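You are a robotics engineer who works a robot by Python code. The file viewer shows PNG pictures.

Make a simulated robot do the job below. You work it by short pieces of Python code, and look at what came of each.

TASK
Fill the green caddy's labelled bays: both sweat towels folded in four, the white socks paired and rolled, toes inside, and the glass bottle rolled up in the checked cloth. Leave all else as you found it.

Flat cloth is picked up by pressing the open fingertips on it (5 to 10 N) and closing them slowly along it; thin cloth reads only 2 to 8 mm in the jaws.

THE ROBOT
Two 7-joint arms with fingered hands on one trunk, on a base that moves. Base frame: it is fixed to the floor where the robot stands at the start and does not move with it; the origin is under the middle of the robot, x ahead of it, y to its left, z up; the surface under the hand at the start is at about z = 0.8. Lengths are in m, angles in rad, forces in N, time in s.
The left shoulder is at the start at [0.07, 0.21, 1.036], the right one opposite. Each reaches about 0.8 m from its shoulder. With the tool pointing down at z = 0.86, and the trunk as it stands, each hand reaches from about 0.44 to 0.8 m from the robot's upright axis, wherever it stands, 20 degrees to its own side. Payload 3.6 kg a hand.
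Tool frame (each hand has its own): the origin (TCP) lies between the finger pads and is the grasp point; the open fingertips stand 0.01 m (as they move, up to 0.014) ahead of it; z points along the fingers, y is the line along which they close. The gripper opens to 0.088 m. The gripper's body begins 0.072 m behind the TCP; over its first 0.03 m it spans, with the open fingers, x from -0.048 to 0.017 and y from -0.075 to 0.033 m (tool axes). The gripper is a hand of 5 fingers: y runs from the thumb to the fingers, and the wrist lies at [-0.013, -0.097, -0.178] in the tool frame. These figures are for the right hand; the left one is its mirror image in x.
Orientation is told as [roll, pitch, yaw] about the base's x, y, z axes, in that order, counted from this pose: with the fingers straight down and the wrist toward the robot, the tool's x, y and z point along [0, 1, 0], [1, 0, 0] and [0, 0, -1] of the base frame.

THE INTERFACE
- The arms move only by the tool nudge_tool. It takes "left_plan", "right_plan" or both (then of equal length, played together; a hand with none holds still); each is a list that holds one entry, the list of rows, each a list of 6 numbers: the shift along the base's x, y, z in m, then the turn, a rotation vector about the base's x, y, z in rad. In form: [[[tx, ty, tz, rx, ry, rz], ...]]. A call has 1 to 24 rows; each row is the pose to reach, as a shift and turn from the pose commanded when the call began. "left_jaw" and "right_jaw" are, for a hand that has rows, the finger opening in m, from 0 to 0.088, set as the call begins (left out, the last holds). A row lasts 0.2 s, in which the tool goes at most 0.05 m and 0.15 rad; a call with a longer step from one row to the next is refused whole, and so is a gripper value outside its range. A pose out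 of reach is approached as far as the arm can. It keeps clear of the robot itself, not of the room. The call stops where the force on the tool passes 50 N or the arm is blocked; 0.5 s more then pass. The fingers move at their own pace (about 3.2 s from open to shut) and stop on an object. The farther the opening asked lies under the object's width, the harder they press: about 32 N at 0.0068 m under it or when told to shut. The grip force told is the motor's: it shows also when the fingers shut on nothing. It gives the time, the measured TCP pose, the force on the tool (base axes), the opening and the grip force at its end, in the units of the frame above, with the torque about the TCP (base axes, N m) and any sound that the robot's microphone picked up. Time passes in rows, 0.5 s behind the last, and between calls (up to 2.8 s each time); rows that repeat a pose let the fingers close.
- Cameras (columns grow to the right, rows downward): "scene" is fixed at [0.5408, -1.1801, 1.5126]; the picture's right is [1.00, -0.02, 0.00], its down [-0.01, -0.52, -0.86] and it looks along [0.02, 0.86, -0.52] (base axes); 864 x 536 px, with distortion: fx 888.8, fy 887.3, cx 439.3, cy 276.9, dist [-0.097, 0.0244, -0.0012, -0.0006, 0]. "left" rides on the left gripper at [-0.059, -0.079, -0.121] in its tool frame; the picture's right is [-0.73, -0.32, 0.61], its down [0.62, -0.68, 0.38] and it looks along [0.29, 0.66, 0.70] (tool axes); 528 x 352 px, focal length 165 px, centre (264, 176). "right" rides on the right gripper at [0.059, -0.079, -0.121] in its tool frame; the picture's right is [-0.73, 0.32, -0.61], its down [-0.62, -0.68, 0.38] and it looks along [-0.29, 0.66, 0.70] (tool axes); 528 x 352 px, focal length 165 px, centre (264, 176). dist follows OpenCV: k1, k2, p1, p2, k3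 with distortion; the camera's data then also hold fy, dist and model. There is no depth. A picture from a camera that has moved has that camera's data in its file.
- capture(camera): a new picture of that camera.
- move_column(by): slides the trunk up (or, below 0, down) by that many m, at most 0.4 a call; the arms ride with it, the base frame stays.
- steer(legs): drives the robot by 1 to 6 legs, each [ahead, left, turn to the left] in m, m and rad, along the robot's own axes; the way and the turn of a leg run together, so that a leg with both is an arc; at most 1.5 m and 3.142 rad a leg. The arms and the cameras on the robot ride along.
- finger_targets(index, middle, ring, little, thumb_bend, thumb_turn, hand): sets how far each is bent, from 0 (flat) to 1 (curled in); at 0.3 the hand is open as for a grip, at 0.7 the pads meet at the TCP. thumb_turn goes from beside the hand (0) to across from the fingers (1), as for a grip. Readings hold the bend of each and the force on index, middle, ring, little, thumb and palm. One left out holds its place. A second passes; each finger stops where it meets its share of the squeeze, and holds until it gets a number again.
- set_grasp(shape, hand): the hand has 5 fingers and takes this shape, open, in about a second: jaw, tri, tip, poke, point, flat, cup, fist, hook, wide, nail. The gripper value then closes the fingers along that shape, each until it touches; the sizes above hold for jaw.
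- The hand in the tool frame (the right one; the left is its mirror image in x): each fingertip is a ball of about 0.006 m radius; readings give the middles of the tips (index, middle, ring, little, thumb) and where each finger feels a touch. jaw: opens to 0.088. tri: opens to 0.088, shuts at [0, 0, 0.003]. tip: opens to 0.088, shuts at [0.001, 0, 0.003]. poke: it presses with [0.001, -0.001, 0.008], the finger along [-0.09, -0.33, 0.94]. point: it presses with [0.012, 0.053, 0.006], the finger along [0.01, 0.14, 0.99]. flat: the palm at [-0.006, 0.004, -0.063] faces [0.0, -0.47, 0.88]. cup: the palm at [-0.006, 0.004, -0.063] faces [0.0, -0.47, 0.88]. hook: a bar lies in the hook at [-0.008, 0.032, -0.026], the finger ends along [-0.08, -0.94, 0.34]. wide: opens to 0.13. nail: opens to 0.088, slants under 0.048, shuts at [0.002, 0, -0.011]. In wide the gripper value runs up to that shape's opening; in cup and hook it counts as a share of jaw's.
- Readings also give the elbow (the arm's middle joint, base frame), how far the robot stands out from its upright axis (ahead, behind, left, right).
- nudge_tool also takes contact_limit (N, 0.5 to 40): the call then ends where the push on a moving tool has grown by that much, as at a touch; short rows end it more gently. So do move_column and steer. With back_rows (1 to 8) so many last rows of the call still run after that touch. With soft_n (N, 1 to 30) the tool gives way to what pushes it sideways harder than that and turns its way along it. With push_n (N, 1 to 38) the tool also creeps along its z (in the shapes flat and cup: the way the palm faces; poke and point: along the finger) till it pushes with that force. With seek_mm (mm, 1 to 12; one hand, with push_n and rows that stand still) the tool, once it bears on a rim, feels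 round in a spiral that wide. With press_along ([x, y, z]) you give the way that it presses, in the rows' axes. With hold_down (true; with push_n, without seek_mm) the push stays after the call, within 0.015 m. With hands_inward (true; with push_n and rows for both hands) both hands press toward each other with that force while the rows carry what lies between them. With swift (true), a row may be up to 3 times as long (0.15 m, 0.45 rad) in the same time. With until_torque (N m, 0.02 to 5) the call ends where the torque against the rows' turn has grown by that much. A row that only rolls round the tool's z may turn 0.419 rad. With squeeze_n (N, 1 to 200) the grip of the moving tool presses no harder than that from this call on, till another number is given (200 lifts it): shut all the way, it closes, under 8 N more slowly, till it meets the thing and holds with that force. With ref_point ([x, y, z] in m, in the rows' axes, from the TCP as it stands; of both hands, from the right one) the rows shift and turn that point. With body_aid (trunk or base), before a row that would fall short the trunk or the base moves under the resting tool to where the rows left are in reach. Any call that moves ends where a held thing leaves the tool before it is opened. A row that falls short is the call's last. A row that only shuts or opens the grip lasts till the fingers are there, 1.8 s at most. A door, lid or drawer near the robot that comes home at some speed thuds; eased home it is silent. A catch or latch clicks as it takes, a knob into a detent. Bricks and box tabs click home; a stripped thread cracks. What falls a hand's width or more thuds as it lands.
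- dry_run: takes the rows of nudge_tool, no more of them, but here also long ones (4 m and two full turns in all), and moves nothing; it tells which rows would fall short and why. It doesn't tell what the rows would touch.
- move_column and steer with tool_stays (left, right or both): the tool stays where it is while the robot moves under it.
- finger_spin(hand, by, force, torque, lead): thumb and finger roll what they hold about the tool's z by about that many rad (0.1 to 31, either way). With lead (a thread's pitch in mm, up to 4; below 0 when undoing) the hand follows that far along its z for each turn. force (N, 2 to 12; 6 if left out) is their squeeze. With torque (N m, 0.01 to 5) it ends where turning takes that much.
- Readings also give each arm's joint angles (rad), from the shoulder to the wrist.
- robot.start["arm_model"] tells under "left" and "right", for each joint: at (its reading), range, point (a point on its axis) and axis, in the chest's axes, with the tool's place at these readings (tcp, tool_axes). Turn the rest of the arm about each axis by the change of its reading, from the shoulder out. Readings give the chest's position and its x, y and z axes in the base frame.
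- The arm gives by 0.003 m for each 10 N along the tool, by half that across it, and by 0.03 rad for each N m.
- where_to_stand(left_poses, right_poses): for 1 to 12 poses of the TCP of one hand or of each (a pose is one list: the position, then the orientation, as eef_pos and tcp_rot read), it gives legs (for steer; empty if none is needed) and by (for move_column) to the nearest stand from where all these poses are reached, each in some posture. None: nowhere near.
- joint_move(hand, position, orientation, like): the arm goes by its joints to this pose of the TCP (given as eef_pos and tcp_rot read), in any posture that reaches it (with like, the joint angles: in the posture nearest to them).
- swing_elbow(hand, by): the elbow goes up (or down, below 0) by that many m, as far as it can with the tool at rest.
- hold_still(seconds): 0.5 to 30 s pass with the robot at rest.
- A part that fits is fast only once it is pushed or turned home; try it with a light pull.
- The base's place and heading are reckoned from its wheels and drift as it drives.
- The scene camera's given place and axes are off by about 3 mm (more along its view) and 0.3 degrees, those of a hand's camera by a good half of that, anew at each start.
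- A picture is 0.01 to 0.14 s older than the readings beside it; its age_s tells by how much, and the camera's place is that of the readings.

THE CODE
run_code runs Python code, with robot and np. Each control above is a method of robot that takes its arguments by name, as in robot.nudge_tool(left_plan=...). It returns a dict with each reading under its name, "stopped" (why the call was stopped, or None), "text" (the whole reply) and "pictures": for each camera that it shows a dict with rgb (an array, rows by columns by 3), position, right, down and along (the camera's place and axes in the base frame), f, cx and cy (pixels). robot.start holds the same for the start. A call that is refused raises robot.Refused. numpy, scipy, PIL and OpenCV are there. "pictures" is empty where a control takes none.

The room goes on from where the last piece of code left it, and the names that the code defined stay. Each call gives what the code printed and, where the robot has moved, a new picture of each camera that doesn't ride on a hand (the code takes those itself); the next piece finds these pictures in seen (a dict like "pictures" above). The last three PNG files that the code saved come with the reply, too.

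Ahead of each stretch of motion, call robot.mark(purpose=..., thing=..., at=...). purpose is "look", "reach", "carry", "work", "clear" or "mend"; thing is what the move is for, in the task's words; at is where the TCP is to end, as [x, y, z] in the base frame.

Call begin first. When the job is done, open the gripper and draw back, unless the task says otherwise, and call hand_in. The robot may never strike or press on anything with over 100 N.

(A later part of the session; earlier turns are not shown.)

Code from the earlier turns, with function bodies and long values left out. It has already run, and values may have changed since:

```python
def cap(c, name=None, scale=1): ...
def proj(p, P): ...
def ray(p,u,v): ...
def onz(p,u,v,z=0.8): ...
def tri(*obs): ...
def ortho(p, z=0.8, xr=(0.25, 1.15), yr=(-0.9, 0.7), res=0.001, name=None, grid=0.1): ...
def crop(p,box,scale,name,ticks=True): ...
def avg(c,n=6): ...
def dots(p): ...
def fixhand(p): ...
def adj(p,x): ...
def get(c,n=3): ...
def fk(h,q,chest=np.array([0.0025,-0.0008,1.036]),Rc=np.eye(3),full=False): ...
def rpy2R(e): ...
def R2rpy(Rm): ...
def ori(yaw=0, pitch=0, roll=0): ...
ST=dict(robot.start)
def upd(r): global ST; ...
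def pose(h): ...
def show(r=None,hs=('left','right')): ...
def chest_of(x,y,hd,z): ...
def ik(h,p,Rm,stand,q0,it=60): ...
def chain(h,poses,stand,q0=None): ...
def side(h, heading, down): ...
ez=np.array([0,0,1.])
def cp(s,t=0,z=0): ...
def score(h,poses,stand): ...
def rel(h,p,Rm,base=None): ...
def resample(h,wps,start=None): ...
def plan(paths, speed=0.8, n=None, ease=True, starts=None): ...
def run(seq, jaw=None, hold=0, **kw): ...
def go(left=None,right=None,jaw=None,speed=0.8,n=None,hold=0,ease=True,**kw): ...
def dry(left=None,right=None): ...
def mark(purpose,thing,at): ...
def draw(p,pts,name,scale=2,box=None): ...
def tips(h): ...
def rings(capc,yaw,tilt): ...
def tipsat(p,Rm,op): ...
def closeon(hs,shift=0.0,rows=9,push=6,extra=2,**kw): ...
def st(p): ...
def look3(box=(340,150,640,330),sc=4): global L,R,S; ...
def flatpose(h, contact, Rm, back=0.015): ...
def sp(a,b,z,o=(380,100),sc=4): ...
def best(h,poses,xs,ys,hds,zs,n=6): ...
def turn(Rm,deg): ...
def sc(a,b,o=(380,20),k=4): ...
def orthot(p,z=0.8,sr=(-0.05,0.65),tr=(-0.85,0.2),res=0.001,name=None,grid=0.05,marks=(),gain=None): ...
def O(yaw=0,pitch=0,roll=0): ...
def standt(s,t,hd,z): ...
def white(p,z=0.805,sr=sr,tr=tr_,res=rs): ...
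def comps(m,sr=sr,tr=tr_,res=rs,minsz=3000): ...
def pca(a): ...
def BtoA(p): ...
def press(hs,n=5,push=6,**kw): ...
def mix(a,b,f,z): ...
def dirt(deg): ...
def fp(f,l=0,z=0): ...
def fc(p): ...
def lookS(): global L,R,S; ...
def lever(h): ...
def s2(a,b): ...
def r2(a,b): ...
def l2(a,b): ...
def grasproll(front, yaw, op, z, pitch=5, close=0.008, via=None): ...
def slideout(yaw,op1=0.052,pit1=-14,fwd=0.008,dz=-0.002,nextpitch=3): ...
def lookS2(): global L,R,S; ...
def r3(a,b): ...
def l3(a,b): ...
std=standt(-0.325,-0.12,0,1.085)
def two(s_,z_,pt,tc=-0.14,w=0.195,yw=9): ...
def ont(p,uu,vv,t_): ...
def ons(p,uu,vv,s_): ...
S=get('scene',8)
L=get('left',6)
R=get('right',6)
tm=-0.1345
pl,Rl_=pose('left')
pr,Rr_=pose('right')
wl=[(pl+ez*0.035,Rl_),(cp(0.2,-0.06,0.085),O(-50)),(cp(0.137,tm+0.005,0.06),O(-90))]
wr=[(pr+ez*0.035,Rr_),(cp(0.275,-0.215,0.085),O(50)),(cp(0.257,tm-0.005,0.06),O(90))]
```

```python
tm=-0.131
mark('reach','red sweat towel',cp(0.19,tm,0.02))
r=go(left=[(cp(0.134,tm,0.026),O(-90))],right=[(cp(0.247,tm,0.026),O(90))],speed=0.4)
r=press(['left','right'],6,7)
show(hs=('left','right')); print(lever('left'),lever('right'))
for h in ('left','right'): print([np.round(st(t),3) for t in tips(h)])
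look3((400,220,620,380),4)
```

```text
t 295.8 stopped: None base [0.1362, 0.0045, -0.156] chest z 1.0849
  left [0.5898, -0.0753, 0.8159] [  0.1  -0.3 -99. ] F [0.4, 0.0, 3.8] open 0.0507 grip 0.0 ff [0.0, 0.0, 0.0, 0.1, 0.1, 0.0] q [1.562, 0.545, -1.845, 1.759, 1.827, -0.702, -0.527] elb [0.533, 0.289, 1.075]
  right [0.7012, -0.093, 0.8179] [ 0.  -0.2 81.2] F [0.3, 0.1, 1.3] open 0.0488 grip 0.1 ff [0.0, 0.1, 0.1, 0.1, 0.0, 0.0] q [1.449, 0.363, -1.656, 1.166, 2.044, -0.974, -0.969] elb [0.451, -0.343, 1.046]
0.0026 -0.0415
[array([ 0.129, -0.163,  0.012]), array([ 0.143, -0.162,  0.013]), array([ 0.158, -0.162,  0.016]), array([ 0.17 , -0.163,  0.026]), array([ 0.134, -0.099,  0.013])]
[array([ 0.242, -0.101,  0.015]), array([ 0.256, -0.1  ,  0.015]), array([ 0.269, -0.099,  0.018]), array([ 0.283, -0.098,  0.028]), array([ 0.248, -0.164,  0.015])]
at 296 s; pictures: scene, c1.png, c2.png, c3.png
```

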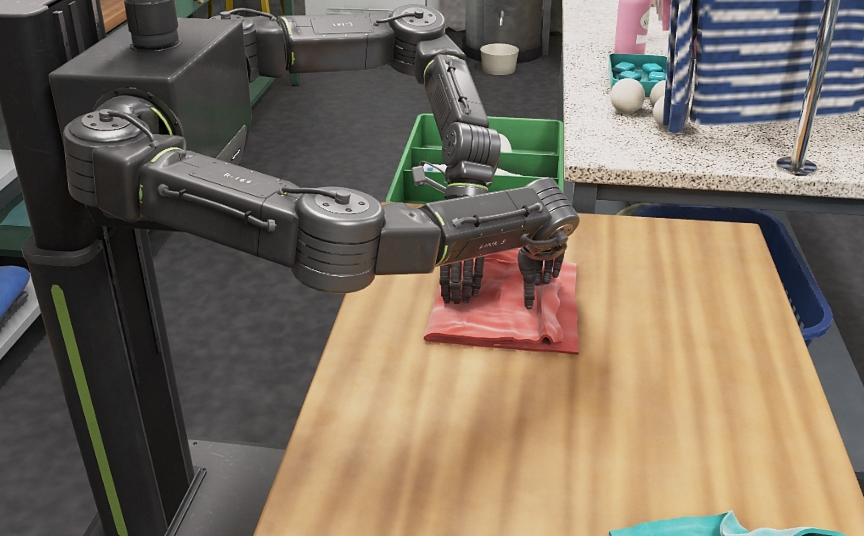

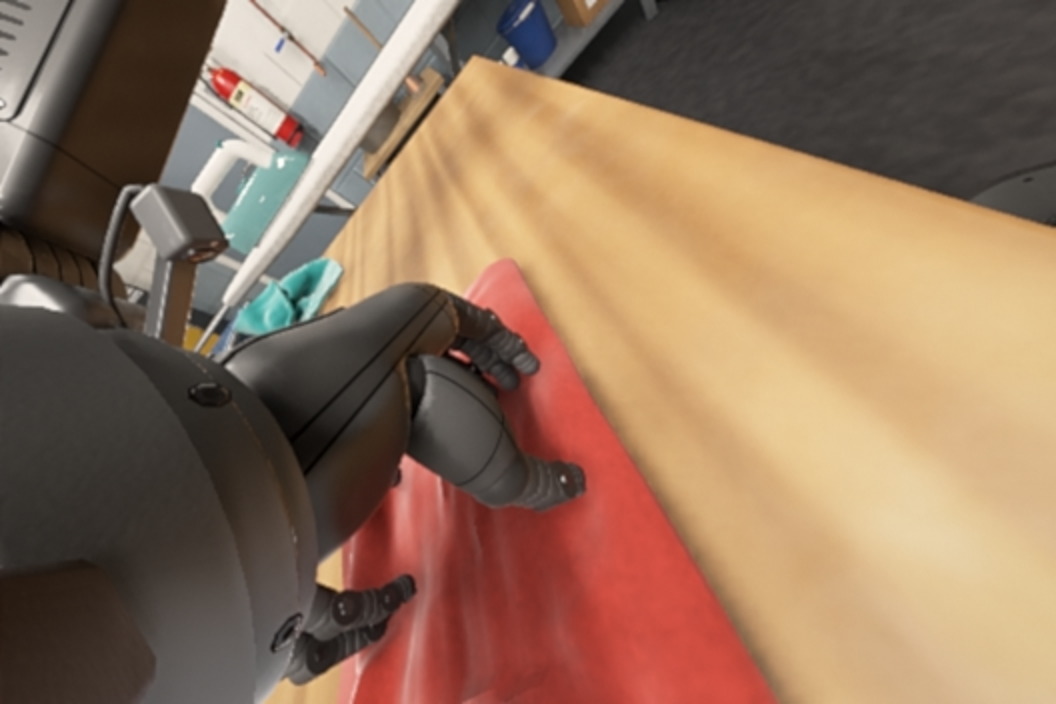

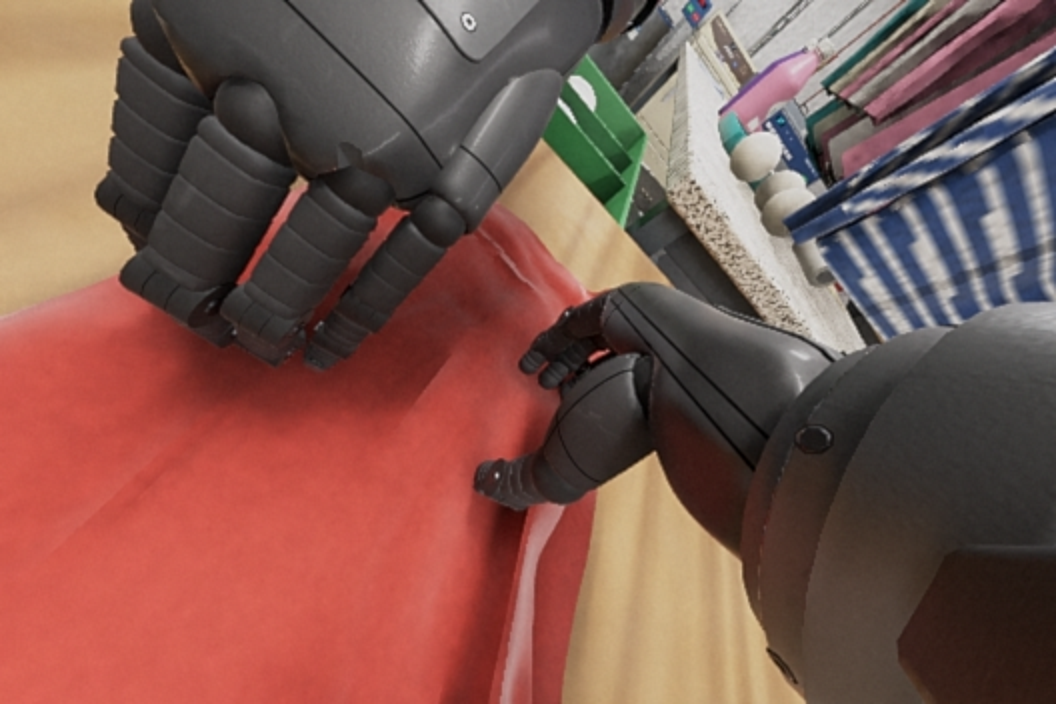

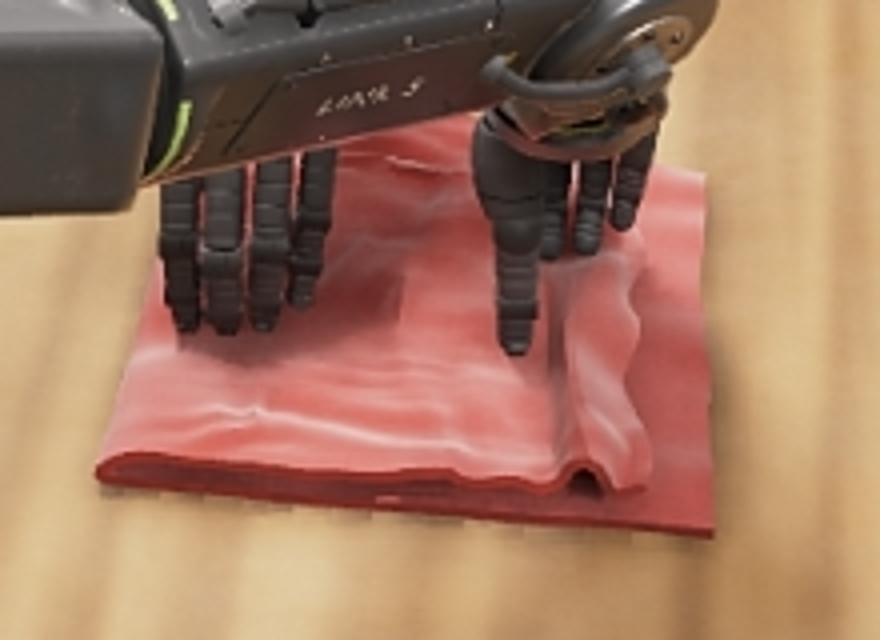

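```python
pl,Rl_=pose('left'); pr,Rr_=pose('right')
r=run({'left':[(pl-ez*0.0008,Rl_)]*3,'right':[(pr-ez*0.0028,Rr_)]*3},push_n=7)
show(hs=('left','right')); print(lever('left'),lever('right'))
if min(ST['left_ft_force'][2],ST['right_ft_force'][2])>4.5:
    r=closeon(['left','right'],shift=0,rows=9,extra=2,push=7,squeeze_n=20)
    show(hs=('left','right'))
look3((400,220,620,380),4)
```

```text
t 297.0 stopped: None base [0.1362, 0.0045, -0.156] chest z 1.0849
  left [0.5898, -0.0755, 0.8151] [  0.1  -0.3 -99. ] F [0.8, 0.2, 6.6] open 0.0496 grip 0.0 ff [0.1, 0.0, 0.0, 0.0, 0.1, 0.1] q [1.559, 0.543, -1.845, 1.756, 1.826, -0.7, -0.529] elb [0.534, 0.289, 1.0739]
  right [0.7015, -0.0928, 0.8157] [ 0.  -0.3 81.2] F [0.7, -0.5, 5.7] open 0.0498 grip 0.0 ff [0.0, 0.0, 0.1, 0.0, 0.0, 0.0] q [1.442, 0.361, -1.655, 1.161, 2.042, -0.97, -0.974] elb [0.451, -0.342, 1.044]
-0.0062 -0.0015
t 301.8 stopped: None base [0.1362, 0.0045, -0.156] chest z 1.0849
  left [0.5902, -0.0759, 0.8174] [  0.2  -0.3 -99.1] F [1.5, -0.4, 6.7] open 0.0 grip 20.2 ff [0.0, 0.1, 0.1, 0.1, 0.0, 0.0] q [1.562, 0.541, -1.84, 1.754, 1.831, -0.707, -0.531] elb [0.534, 0.288, 1.075]
  right [0.7007, -0.0921, 0.8172] [ 0.1 -0.2 81.4] F [-2.6, 1.0, 6.6] open 0.0 grip 19.8 ff [0.0, 0.1, 0.0, 0.1, 0.0, 0.1] q [1.443, 0.358, -1.653, 1.159, 2.042, -0.977, -0.974] elb [0.451, -0.341, 1.045]
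at 302 s; pictures: scene, c1.png, c2.png, c3.png
```

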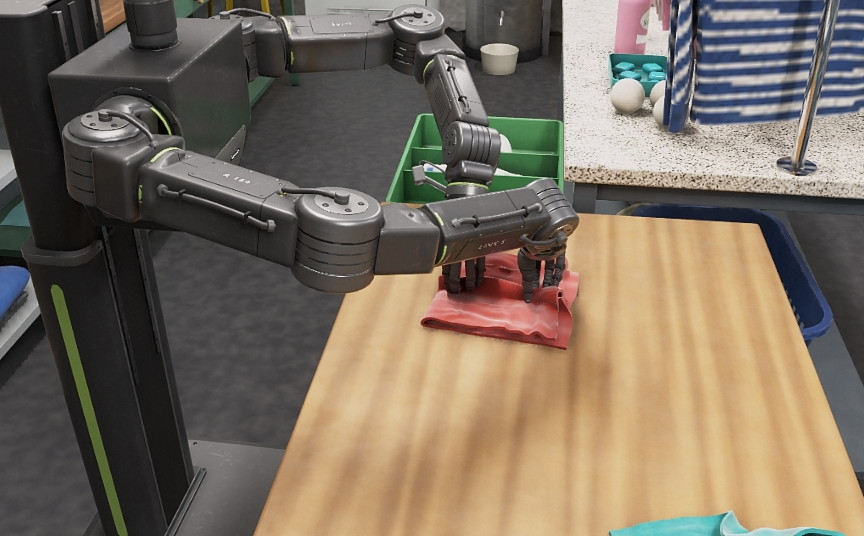

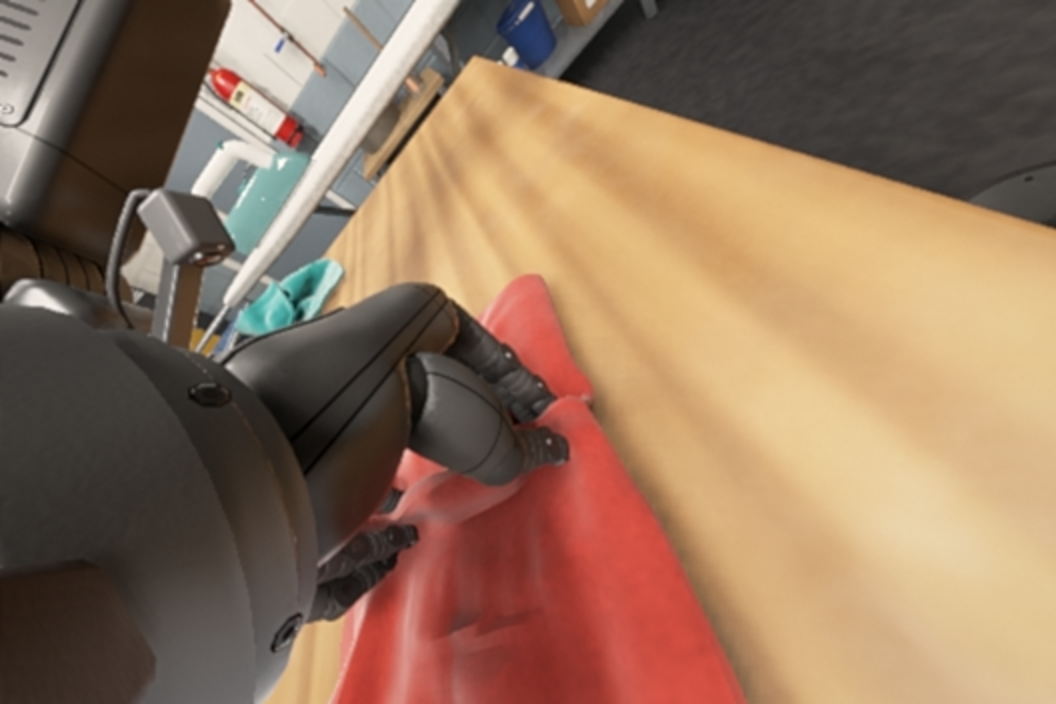

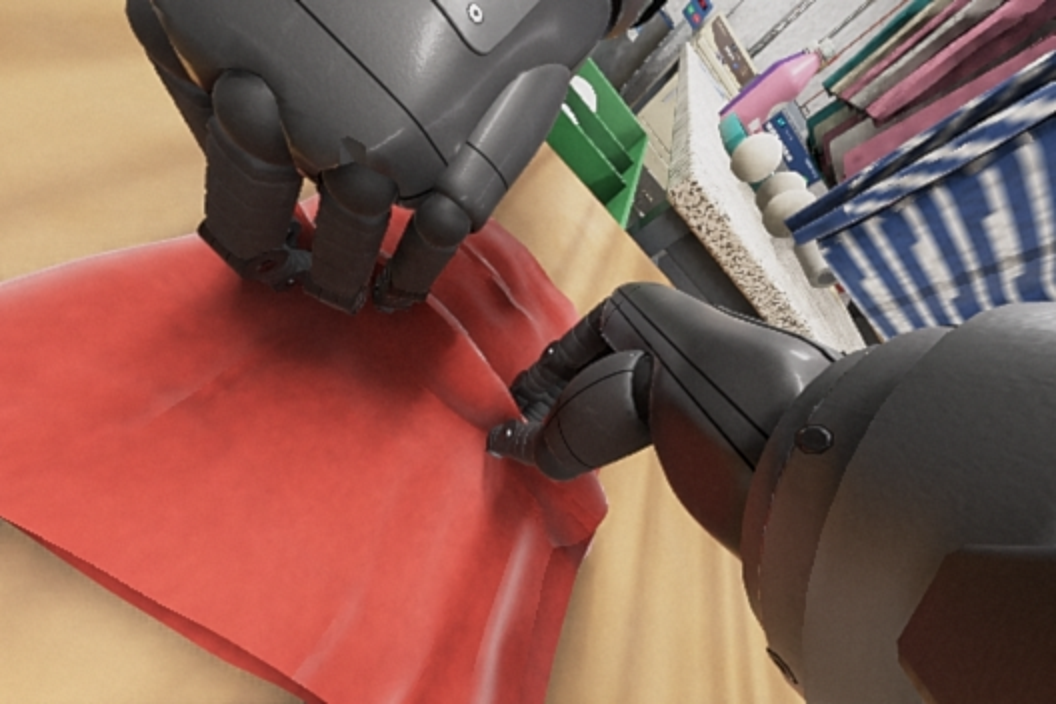

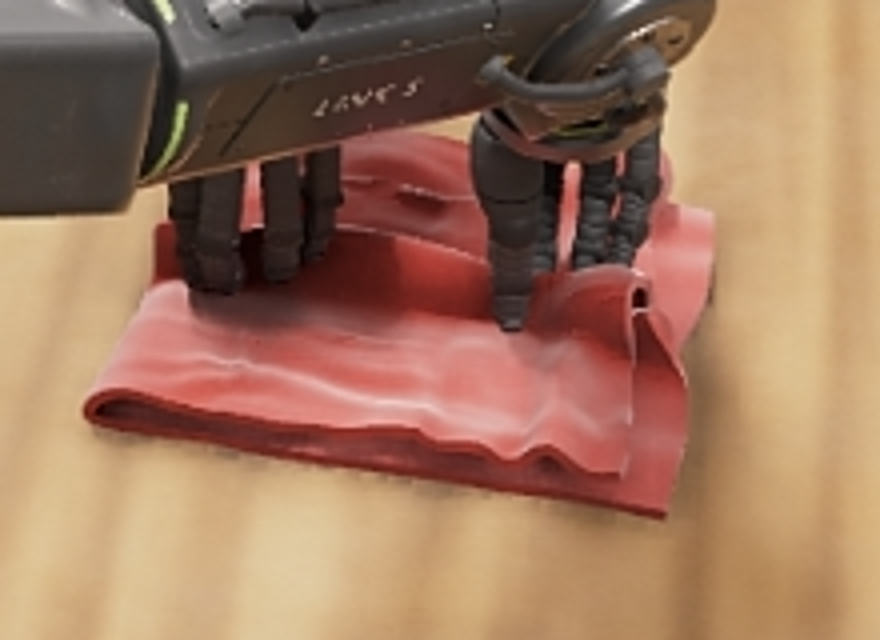

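```python
mark('work','red sweat towel',cp(0.19,tm,0.155))
wl=[(cp(0.134,tm,0.06),O(-90)),(cp(0.128,tm,0.155),O(-90))]
wr=[(cp(0.247,tm,0.06),O(90)),(cp(0.241,tm,0.155),O(90))]
r=go(left=wl,right=wr,speed=0.45)
show(hs=('left','right'))
look3((400,160,620,340),4)
```

```text
t 303.9 stopped: None base [0.1362, 0.0045, -0.156] chest z 1.0847
  left [0.5841, -0.0745, 0.9522] [ -0.1   0.2 -98.6] F [-0.3, -0.4, 0.3] open 0.0 grip 20.0 ff [0.0, 0.0, 0.0, 0.1, 0.1, 0.0] q [1.796, 0.579, -1.702, 1.82, 2.004, -0.92, -0.431] elb [0.525, 0.3, 1.142]
  right [0.6961, -0.0927, 0.9519] [-0.1  0.3 80.7] F [-0.8, 0.0, -0.7] open 0.0 grip 19.3 ff [0.0, 0.1, 0.1, 0.0, 0.0, 0.0] q [1.663, 0.398, -1.569, 1.25, 2.079, -1.155, -0.796] elb [0.447, -0.353, 1.1119]
at 305 s; pictures: scene, c1.png, c2.png, c3.png
```

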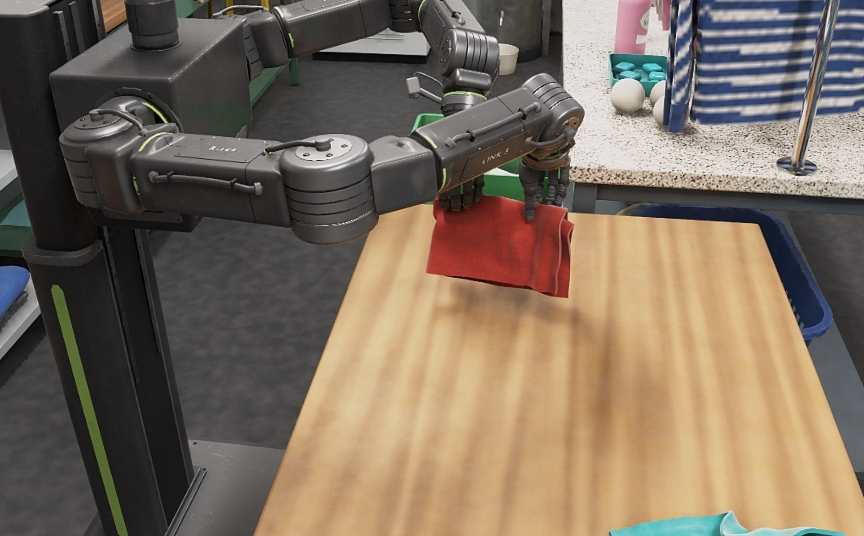

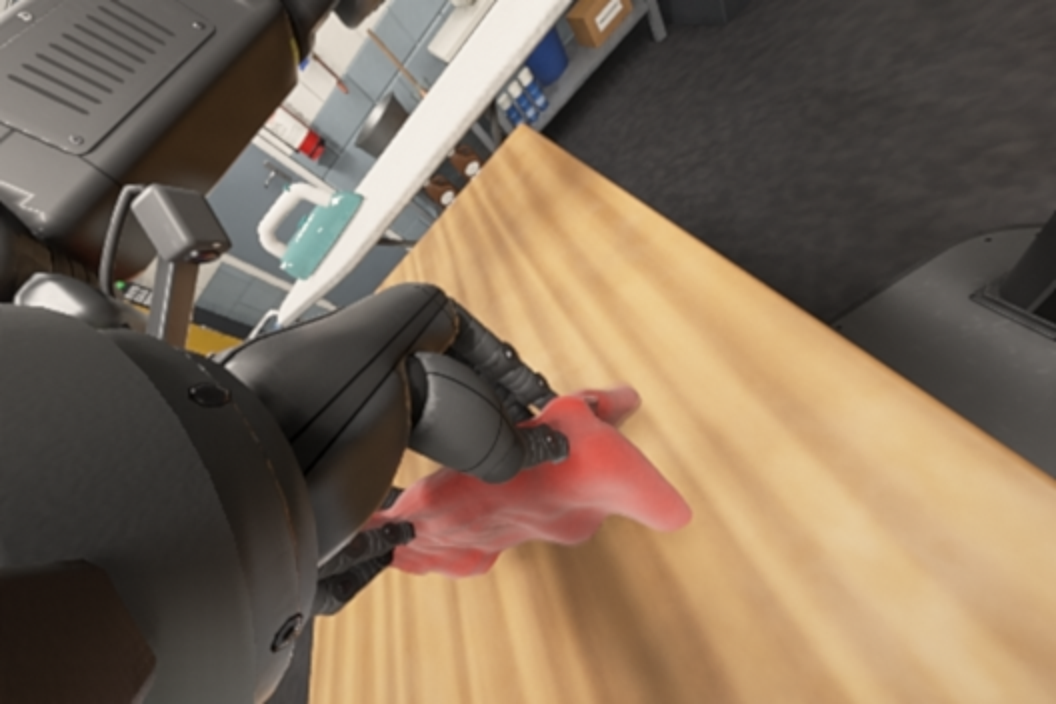

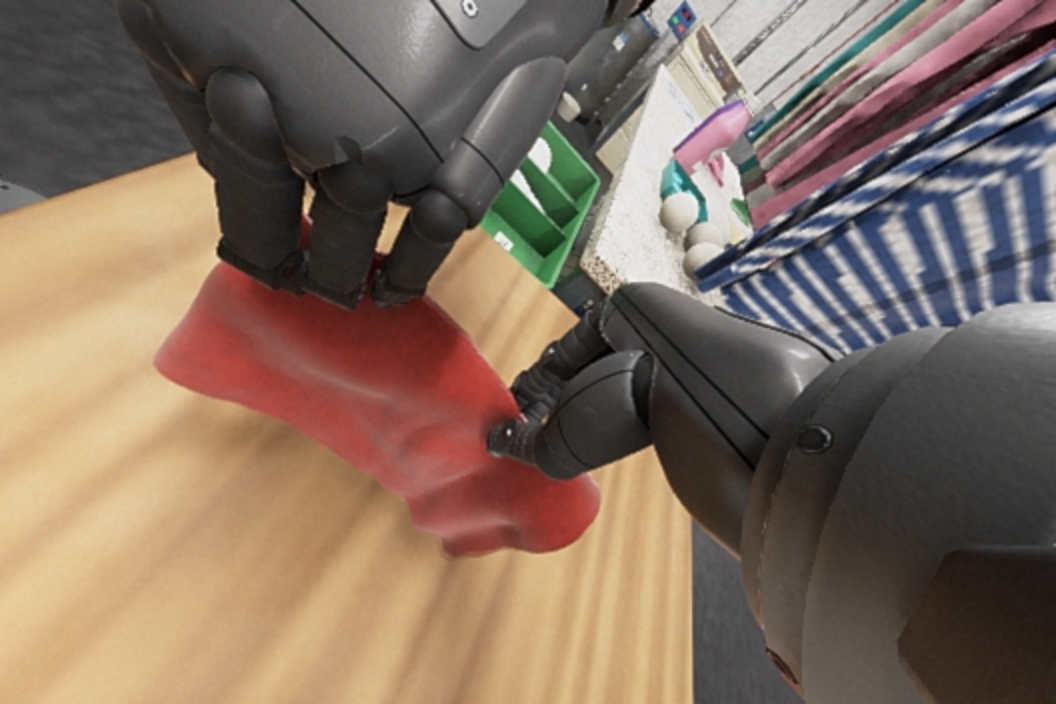

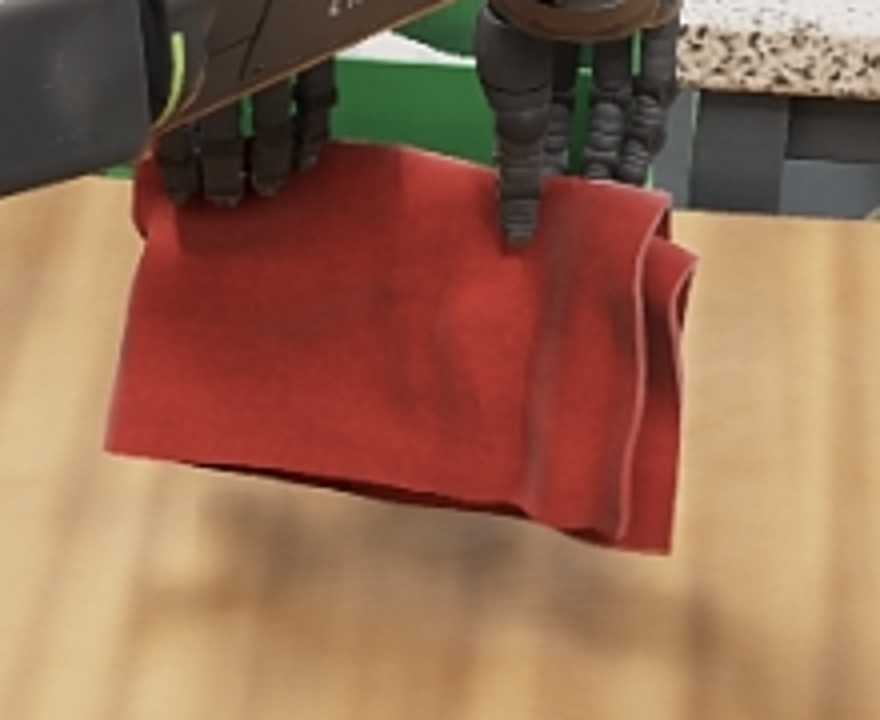

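```python
def T3(*a):
    r=tri(*a); return st(r[0]).round(3), np.round(r[1],4)
print('right half near', T3((S,427,272),(R,78,182),(L,319,198)))
print('right half far', T3((S,568,298),(R,224,278)))
for s_ in (0.09,0.1,0.11): print('left half near', ons(L,345,258,s_).round(3))
print('left half far', [ons(L,240,288,s_).round(3) for s_ in (0.24,0.27,0.3)])
print(ST['base_position'] if 'base_position' in ST else [k for k in ST if 'base' in k])
print([ (k,ST[k]) for k in ST if 'stand' in k or 'extent' in k or 'out' in k])
crop(L,(170,170,370,310),5,'o1.png')
```

```text
right half near (array([ 0.102, -0.162,  0.049]), array([0.0033, 0.005 , 0.0037]))
right half far (array([ 0.3  , -0.175,  0.032]), array([0.0043, 0.0043]))
left half near [ 0.09  -0.066  0.171]
left half near [ 0.1   -0.072  0.122]
left half near [ 0.11  -0.078  0.073]
left half far [array([ 0.24 , -0.101,  0.09 ]), array([ 0.27 , -0.109,  0.058]), array([ 0.3  , -0.118,  0.026])]
[]
[('stands out', [0.63, 0.27, 0.42, 0.37]), ("left joints allow a turn about the tool's z of", [1.047, -2.793]), ("right joints allow a turn about the tool's z of", [1.222, -0.349])]
at 305 s; pictures: o1.png
```

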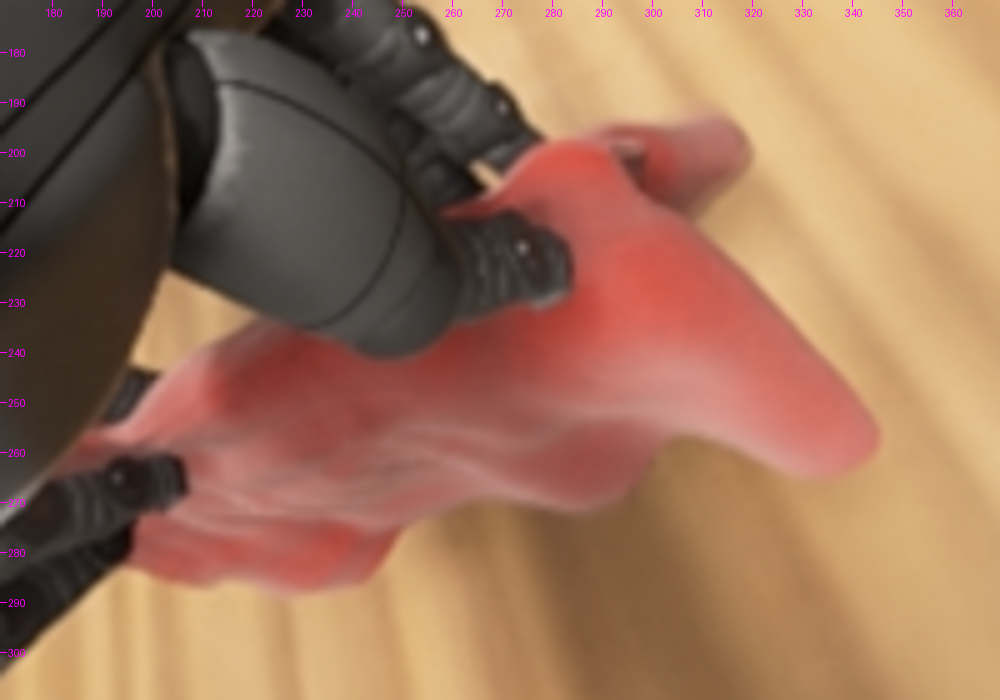

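```python
def duo(sn,t_,z_,pl_,pr_,d=0.1125): return (cp(sn,t_,z_),O(-90,pl_)),(cp(sn+d,t_,z_),O(90,pr_))
W=[duo(0.085,-0.118,0.142,30,-20),duo(0.074,-0.09,0.112,32,-22),duo(0.072,-0.05,0.078,22,-14),duo(0.072,-0.015,0.055,8,-5)]
wl=[w[0] for w in W]; wr=[w[1] for w in W]
print(score('left',wl,std),score('right',wr,std))
dry(left=wl,right=wr)
for s0,t0 in ((-0.345,0.10),(-0.345,0.12),(-0.335,0.10)):
    sd=standt(s0,t0,0,1.085)
    W2=[duo(0.052,0.24,-0.04,5,-5),duo(0.052,0.28,-0.06,3,-10)]
    print(score('left',[w[0] for w in W2],sd),score('right',[w[1] for w in W2],sd))
```

```text
[0.4427 0.4142 0.4119 0.4022] [0.1709 0.1973 0.2858 0.3739]
every row is in reach
[0.5258 0.5732] [0.4074 0.1732]
[0.5187 0.5636] [0.4414 0.2605]
[0.4877 0.5406] [0.4291 0.2061]
at 306 s; pictures: scene
```

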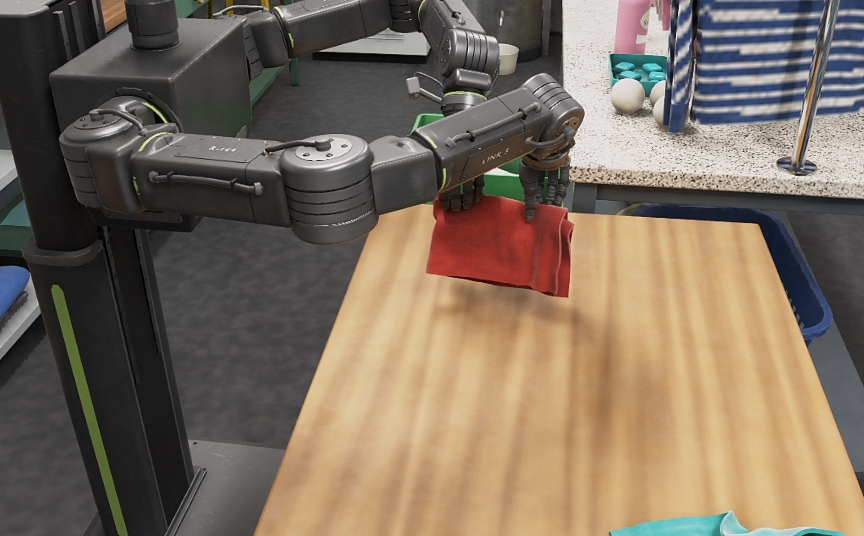

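```python
mark('carry','red sweat towel',cp(0.11,0.28,-0.06))
W=[duo(0.10,-0.125,0.15,16,-11),duo(0.074,-0.11,0.135,32,-22)]
r=go(left=[w[0] for w in W],right=[w[1] for w in W],speed=0.7)
show(hs=('left','right'))
look3((350,160,570,340),4)
```

```text
t 308.4 stopped: None base [0.1362, 0.0045, -0.156] chest z 1.0848
  left [0.5332, -0.0447, 0.9341] [  0.2 -32.3 -99.2] F [-0.2, -0.9, 0.0] open 0.0 grip 19.7 ff [0.0, 0.0, 0.0, 0.0, 0.0, 0.0] q [1.339, 0.963, -1.471, 2.122, 2.238, -0.538, -0.913] elb [0.468, 0.402, 1.042]
  right [0.6452, -0.0633, 0.9343] [ 0.  21.9 80.7] F [-1.1, 0.3, -0.4] open 0.0 grip 20.0 ff [0.0, 0.0, 0.1, 0.0, 0.0, 0.0] q [1.841, 0.243, -1.799, 1.389, 1.981, -1.229, -0.494] elb [0.457, -0.307, 1.16]
at 309 s; pictures: scene, c1.png, c2.png, c3.png
```

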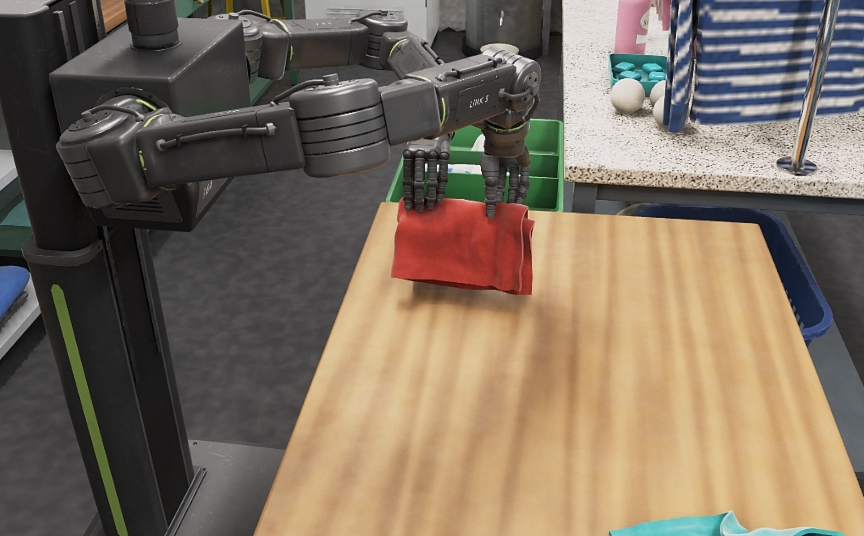

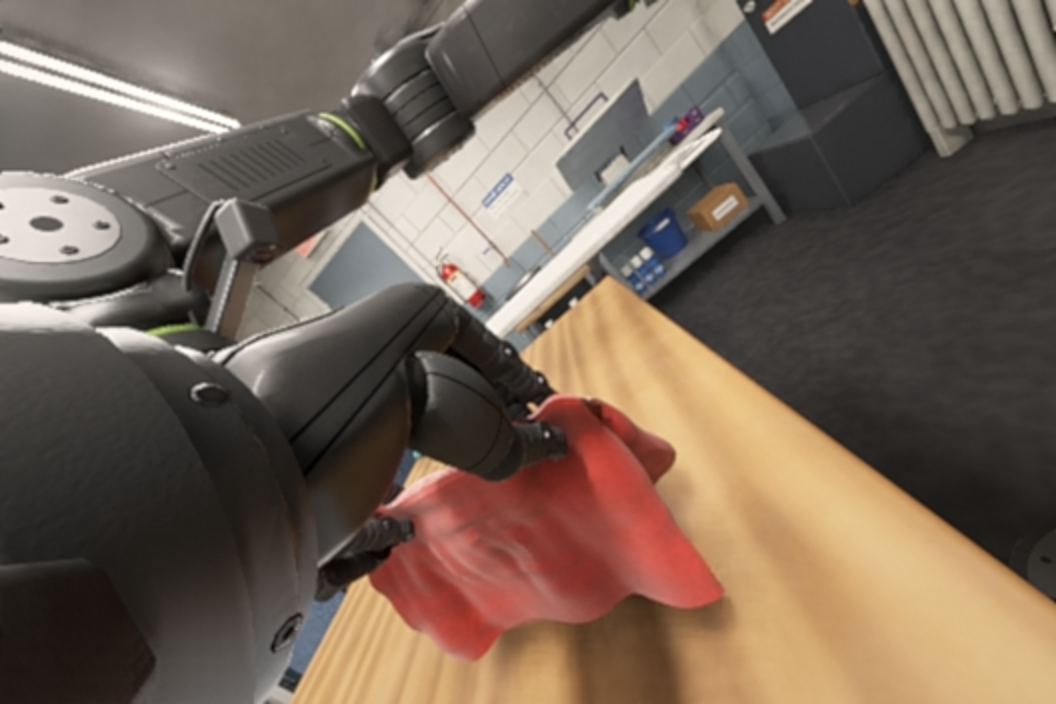

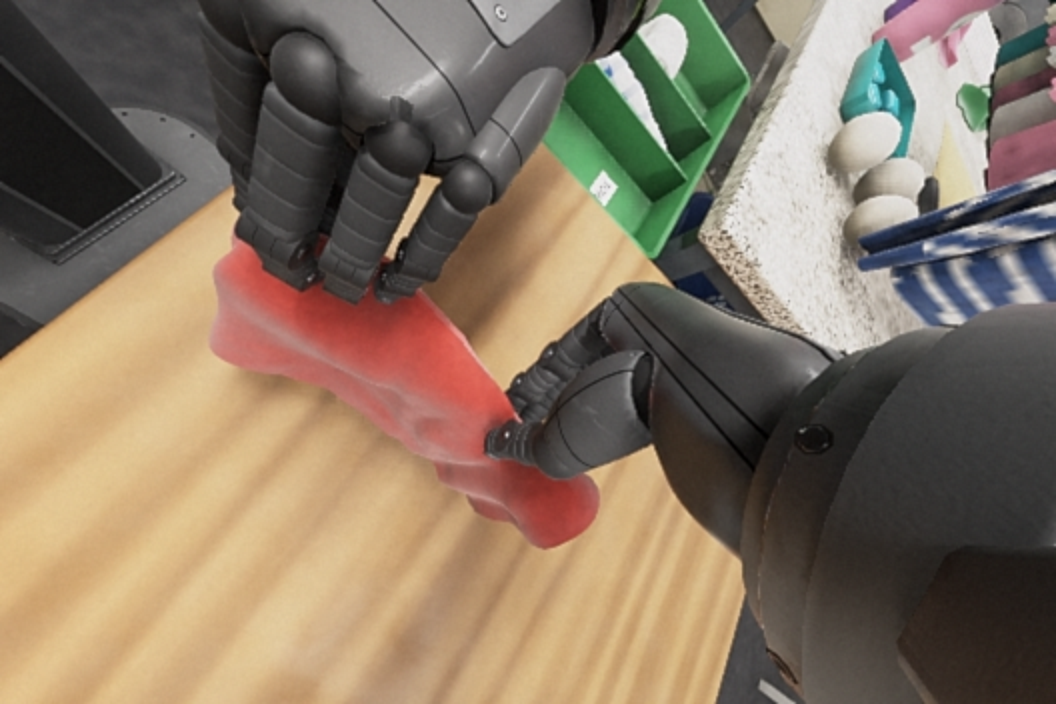

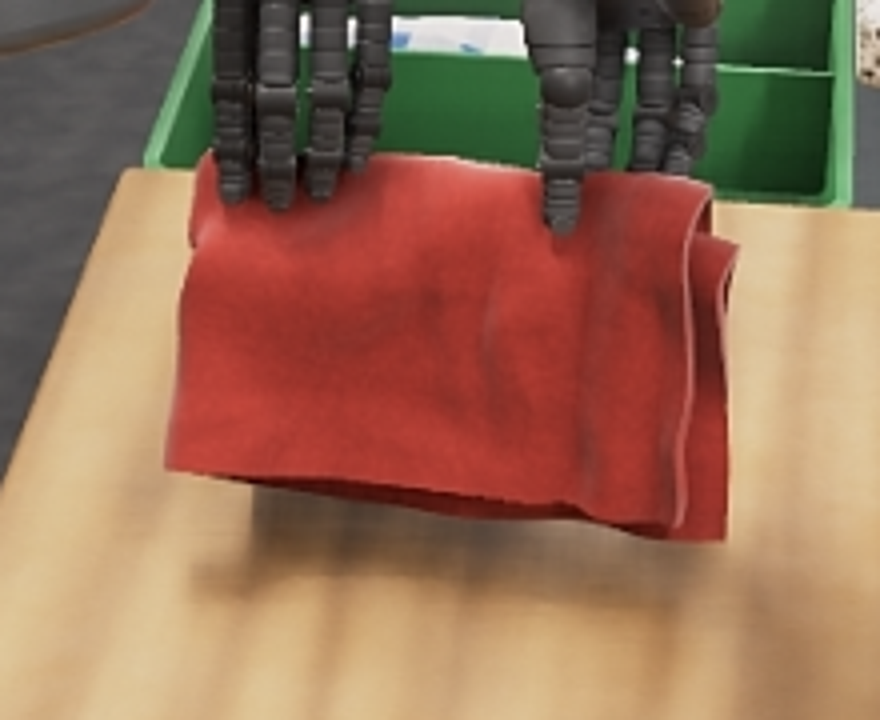

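```python
for nm,uu,vv in (('near',361,297),('mid',290,311),('far',237,329),('far2',190,290),('right near',337,229)):
    print(nm,[st(onz(L,uu,vv,0.8+z)).round(3) for z in (0.005,0.02,0.04)])
print('right half near', T3((S,391.5,277),(R,108,178),(L,337,229)))
print(st(np.array(L['position'])))
```

```text
near [array([ 0.068, -0.091,  0.005]), array([ 0.063, -0.082,  0.02 ]), array([ 0.058, -0.07 ,  0.04 ])]
mid [array([ 0.157, -0.109,  0.005]), array([ 0.146, -0.099,  0.02 ]), array([ 0.13 , -0.085,  0.04 ])]
far [array([ 0.258, -0.12 ,  0.005]), array([ 0.239, -0.109,  0.02 ]), array([ 0.213, -0.094,  0.04 ])]
far2 [array([ 0.499, -0.28 ,  0.005]), array([ 0.461, -0.255,  0.02 ]), array([ 0.409, -0.223,  0.04 ])]
right near [array([ 0.057, -0.183,  0.005]), array([ 0.053, -0.166,  0.02 ]), array([ 0.049, -0.144,  0.04 ])]
right half near (array([ 0.053, -0.161,  0.033]), array([0.006 , 0.0076, 0.0062]))
[0.0147 0.0221 0.1932]
at 309 s; pictures: none, as the robot has not moved
```

```python
W=[duo(0.074,-0.092,0.113,36,-22)]
r=go(left=[w[0] for w in W],right=[w[1] for w in W],speed=0.5)
upd(robot.steer(legs=[[-0.02,0.23,0]]))
show(hs=('left','right'))
print(st(pose('left')[0]).round(3),st(pose('right')[0]).round(3))
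look3((350,100,590,290),4)
```

```text
t 312.4 stopped: None base [0.1534, 0.235, -0.155] chest z 1.0848
  left [0.5526, 0.2035, 0.9134] [ -0.5 -35.8 -98.7] F [-1.1, -0.4, -0.7] open 0.0 grip 19.7 ff [0.1, 0.1, 0.1, 0.1, 0.0, 0.0] q [1.173, 1.012, -1.381, 2.096, 2.349, -0.569, -1.114] elb [0.4649, 0.645, 1.018]
  right [0.6643, 0.1868, 0.9133] [ 0.1 22.  81.4] F [-1.3, -0.2, -0.4] open 0.0 grip 20.2 ff [0.0, 0.1, 0.1, 0.0, 0.0, 0.1] q [1.799, 0.187, -1.806, 1.349, 1.955, -1.201, -0.489] elb [0.4809, -0.061, 1.148]
[0.054 0.139 0.113] [0.167 0.139 0.113]
at 313 s; pictures: scene, c1.png, c2.png, c3.png
```

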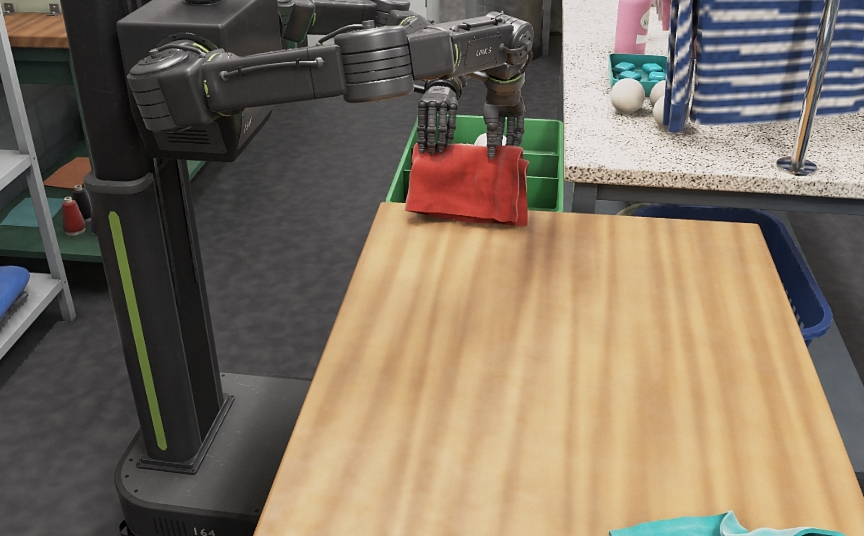

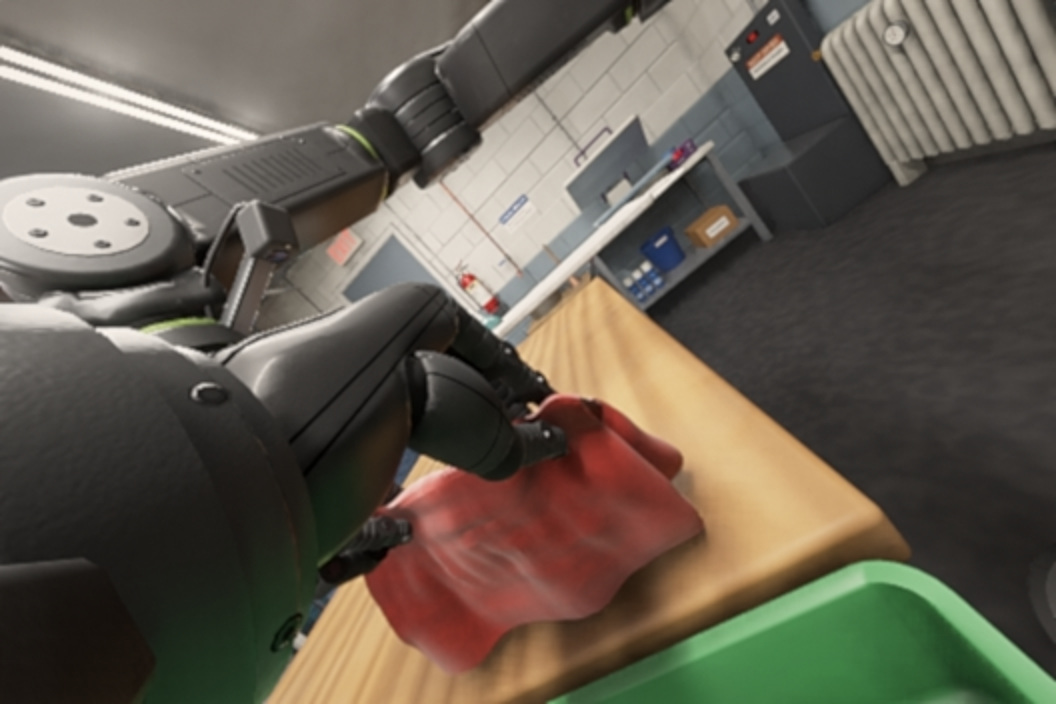

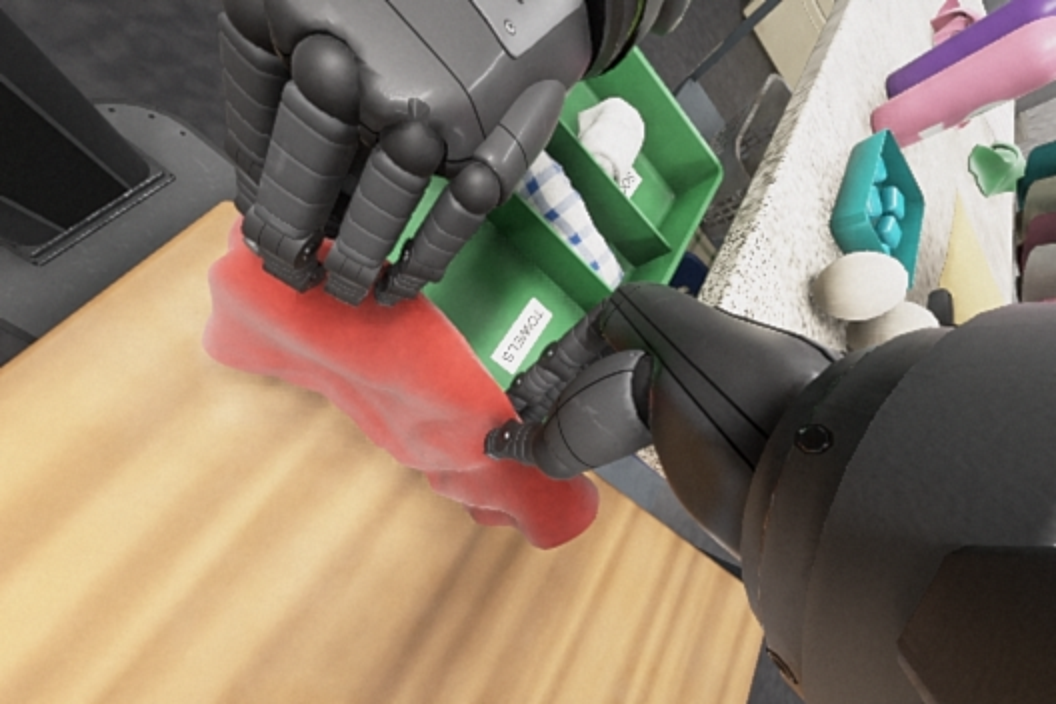

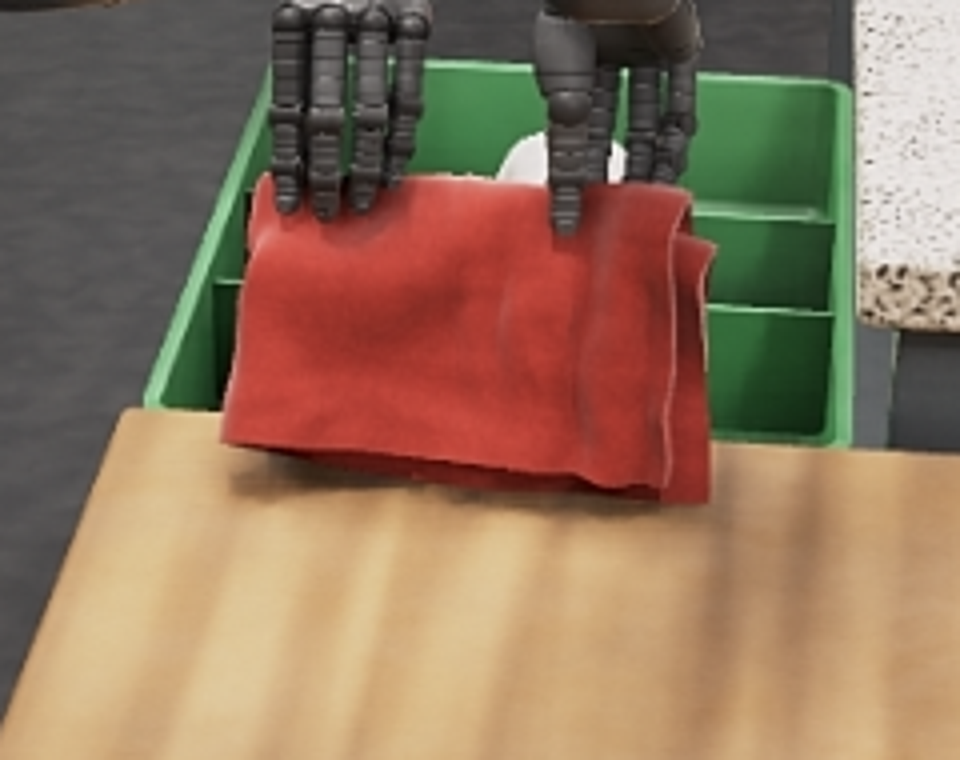

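```python
for nm,uu,vv in (('near',352,265),('mid',298,308),('mid2',258,314),('far',232,335)):
    print(nm,[st(onz(L,uu,vv,0.8+z)).round(3) for z in (0.003,0.01)])
orthot(R,0.777,(-0.05,0.33),(0.1,0.5),0.0005,'o1.png',0.05)
orthot(L,0.788,(-0.06,0.2),(0.05,0.3),0.0004,'o2.png',0.025)
std2=standt(-0.345,0.11,0,1.085)
```

```text
near [array([0.036, 0.132, 0.003]), array([0.034, 0.138, 0.01 ])]
mid [array([0.11 , 0.148, 0.003]), array([0.105, 0.153, 0.01 ])]
mid2 [array([0.173, 0.132, 0.003]), array([0.165, 0.138, 0.01 ])]
far [array([0.219, 0.141, 0.003]), array([0.209, 0.147, 0.01 ])]
at 313 s; pictures: o1.png, o2.png
```

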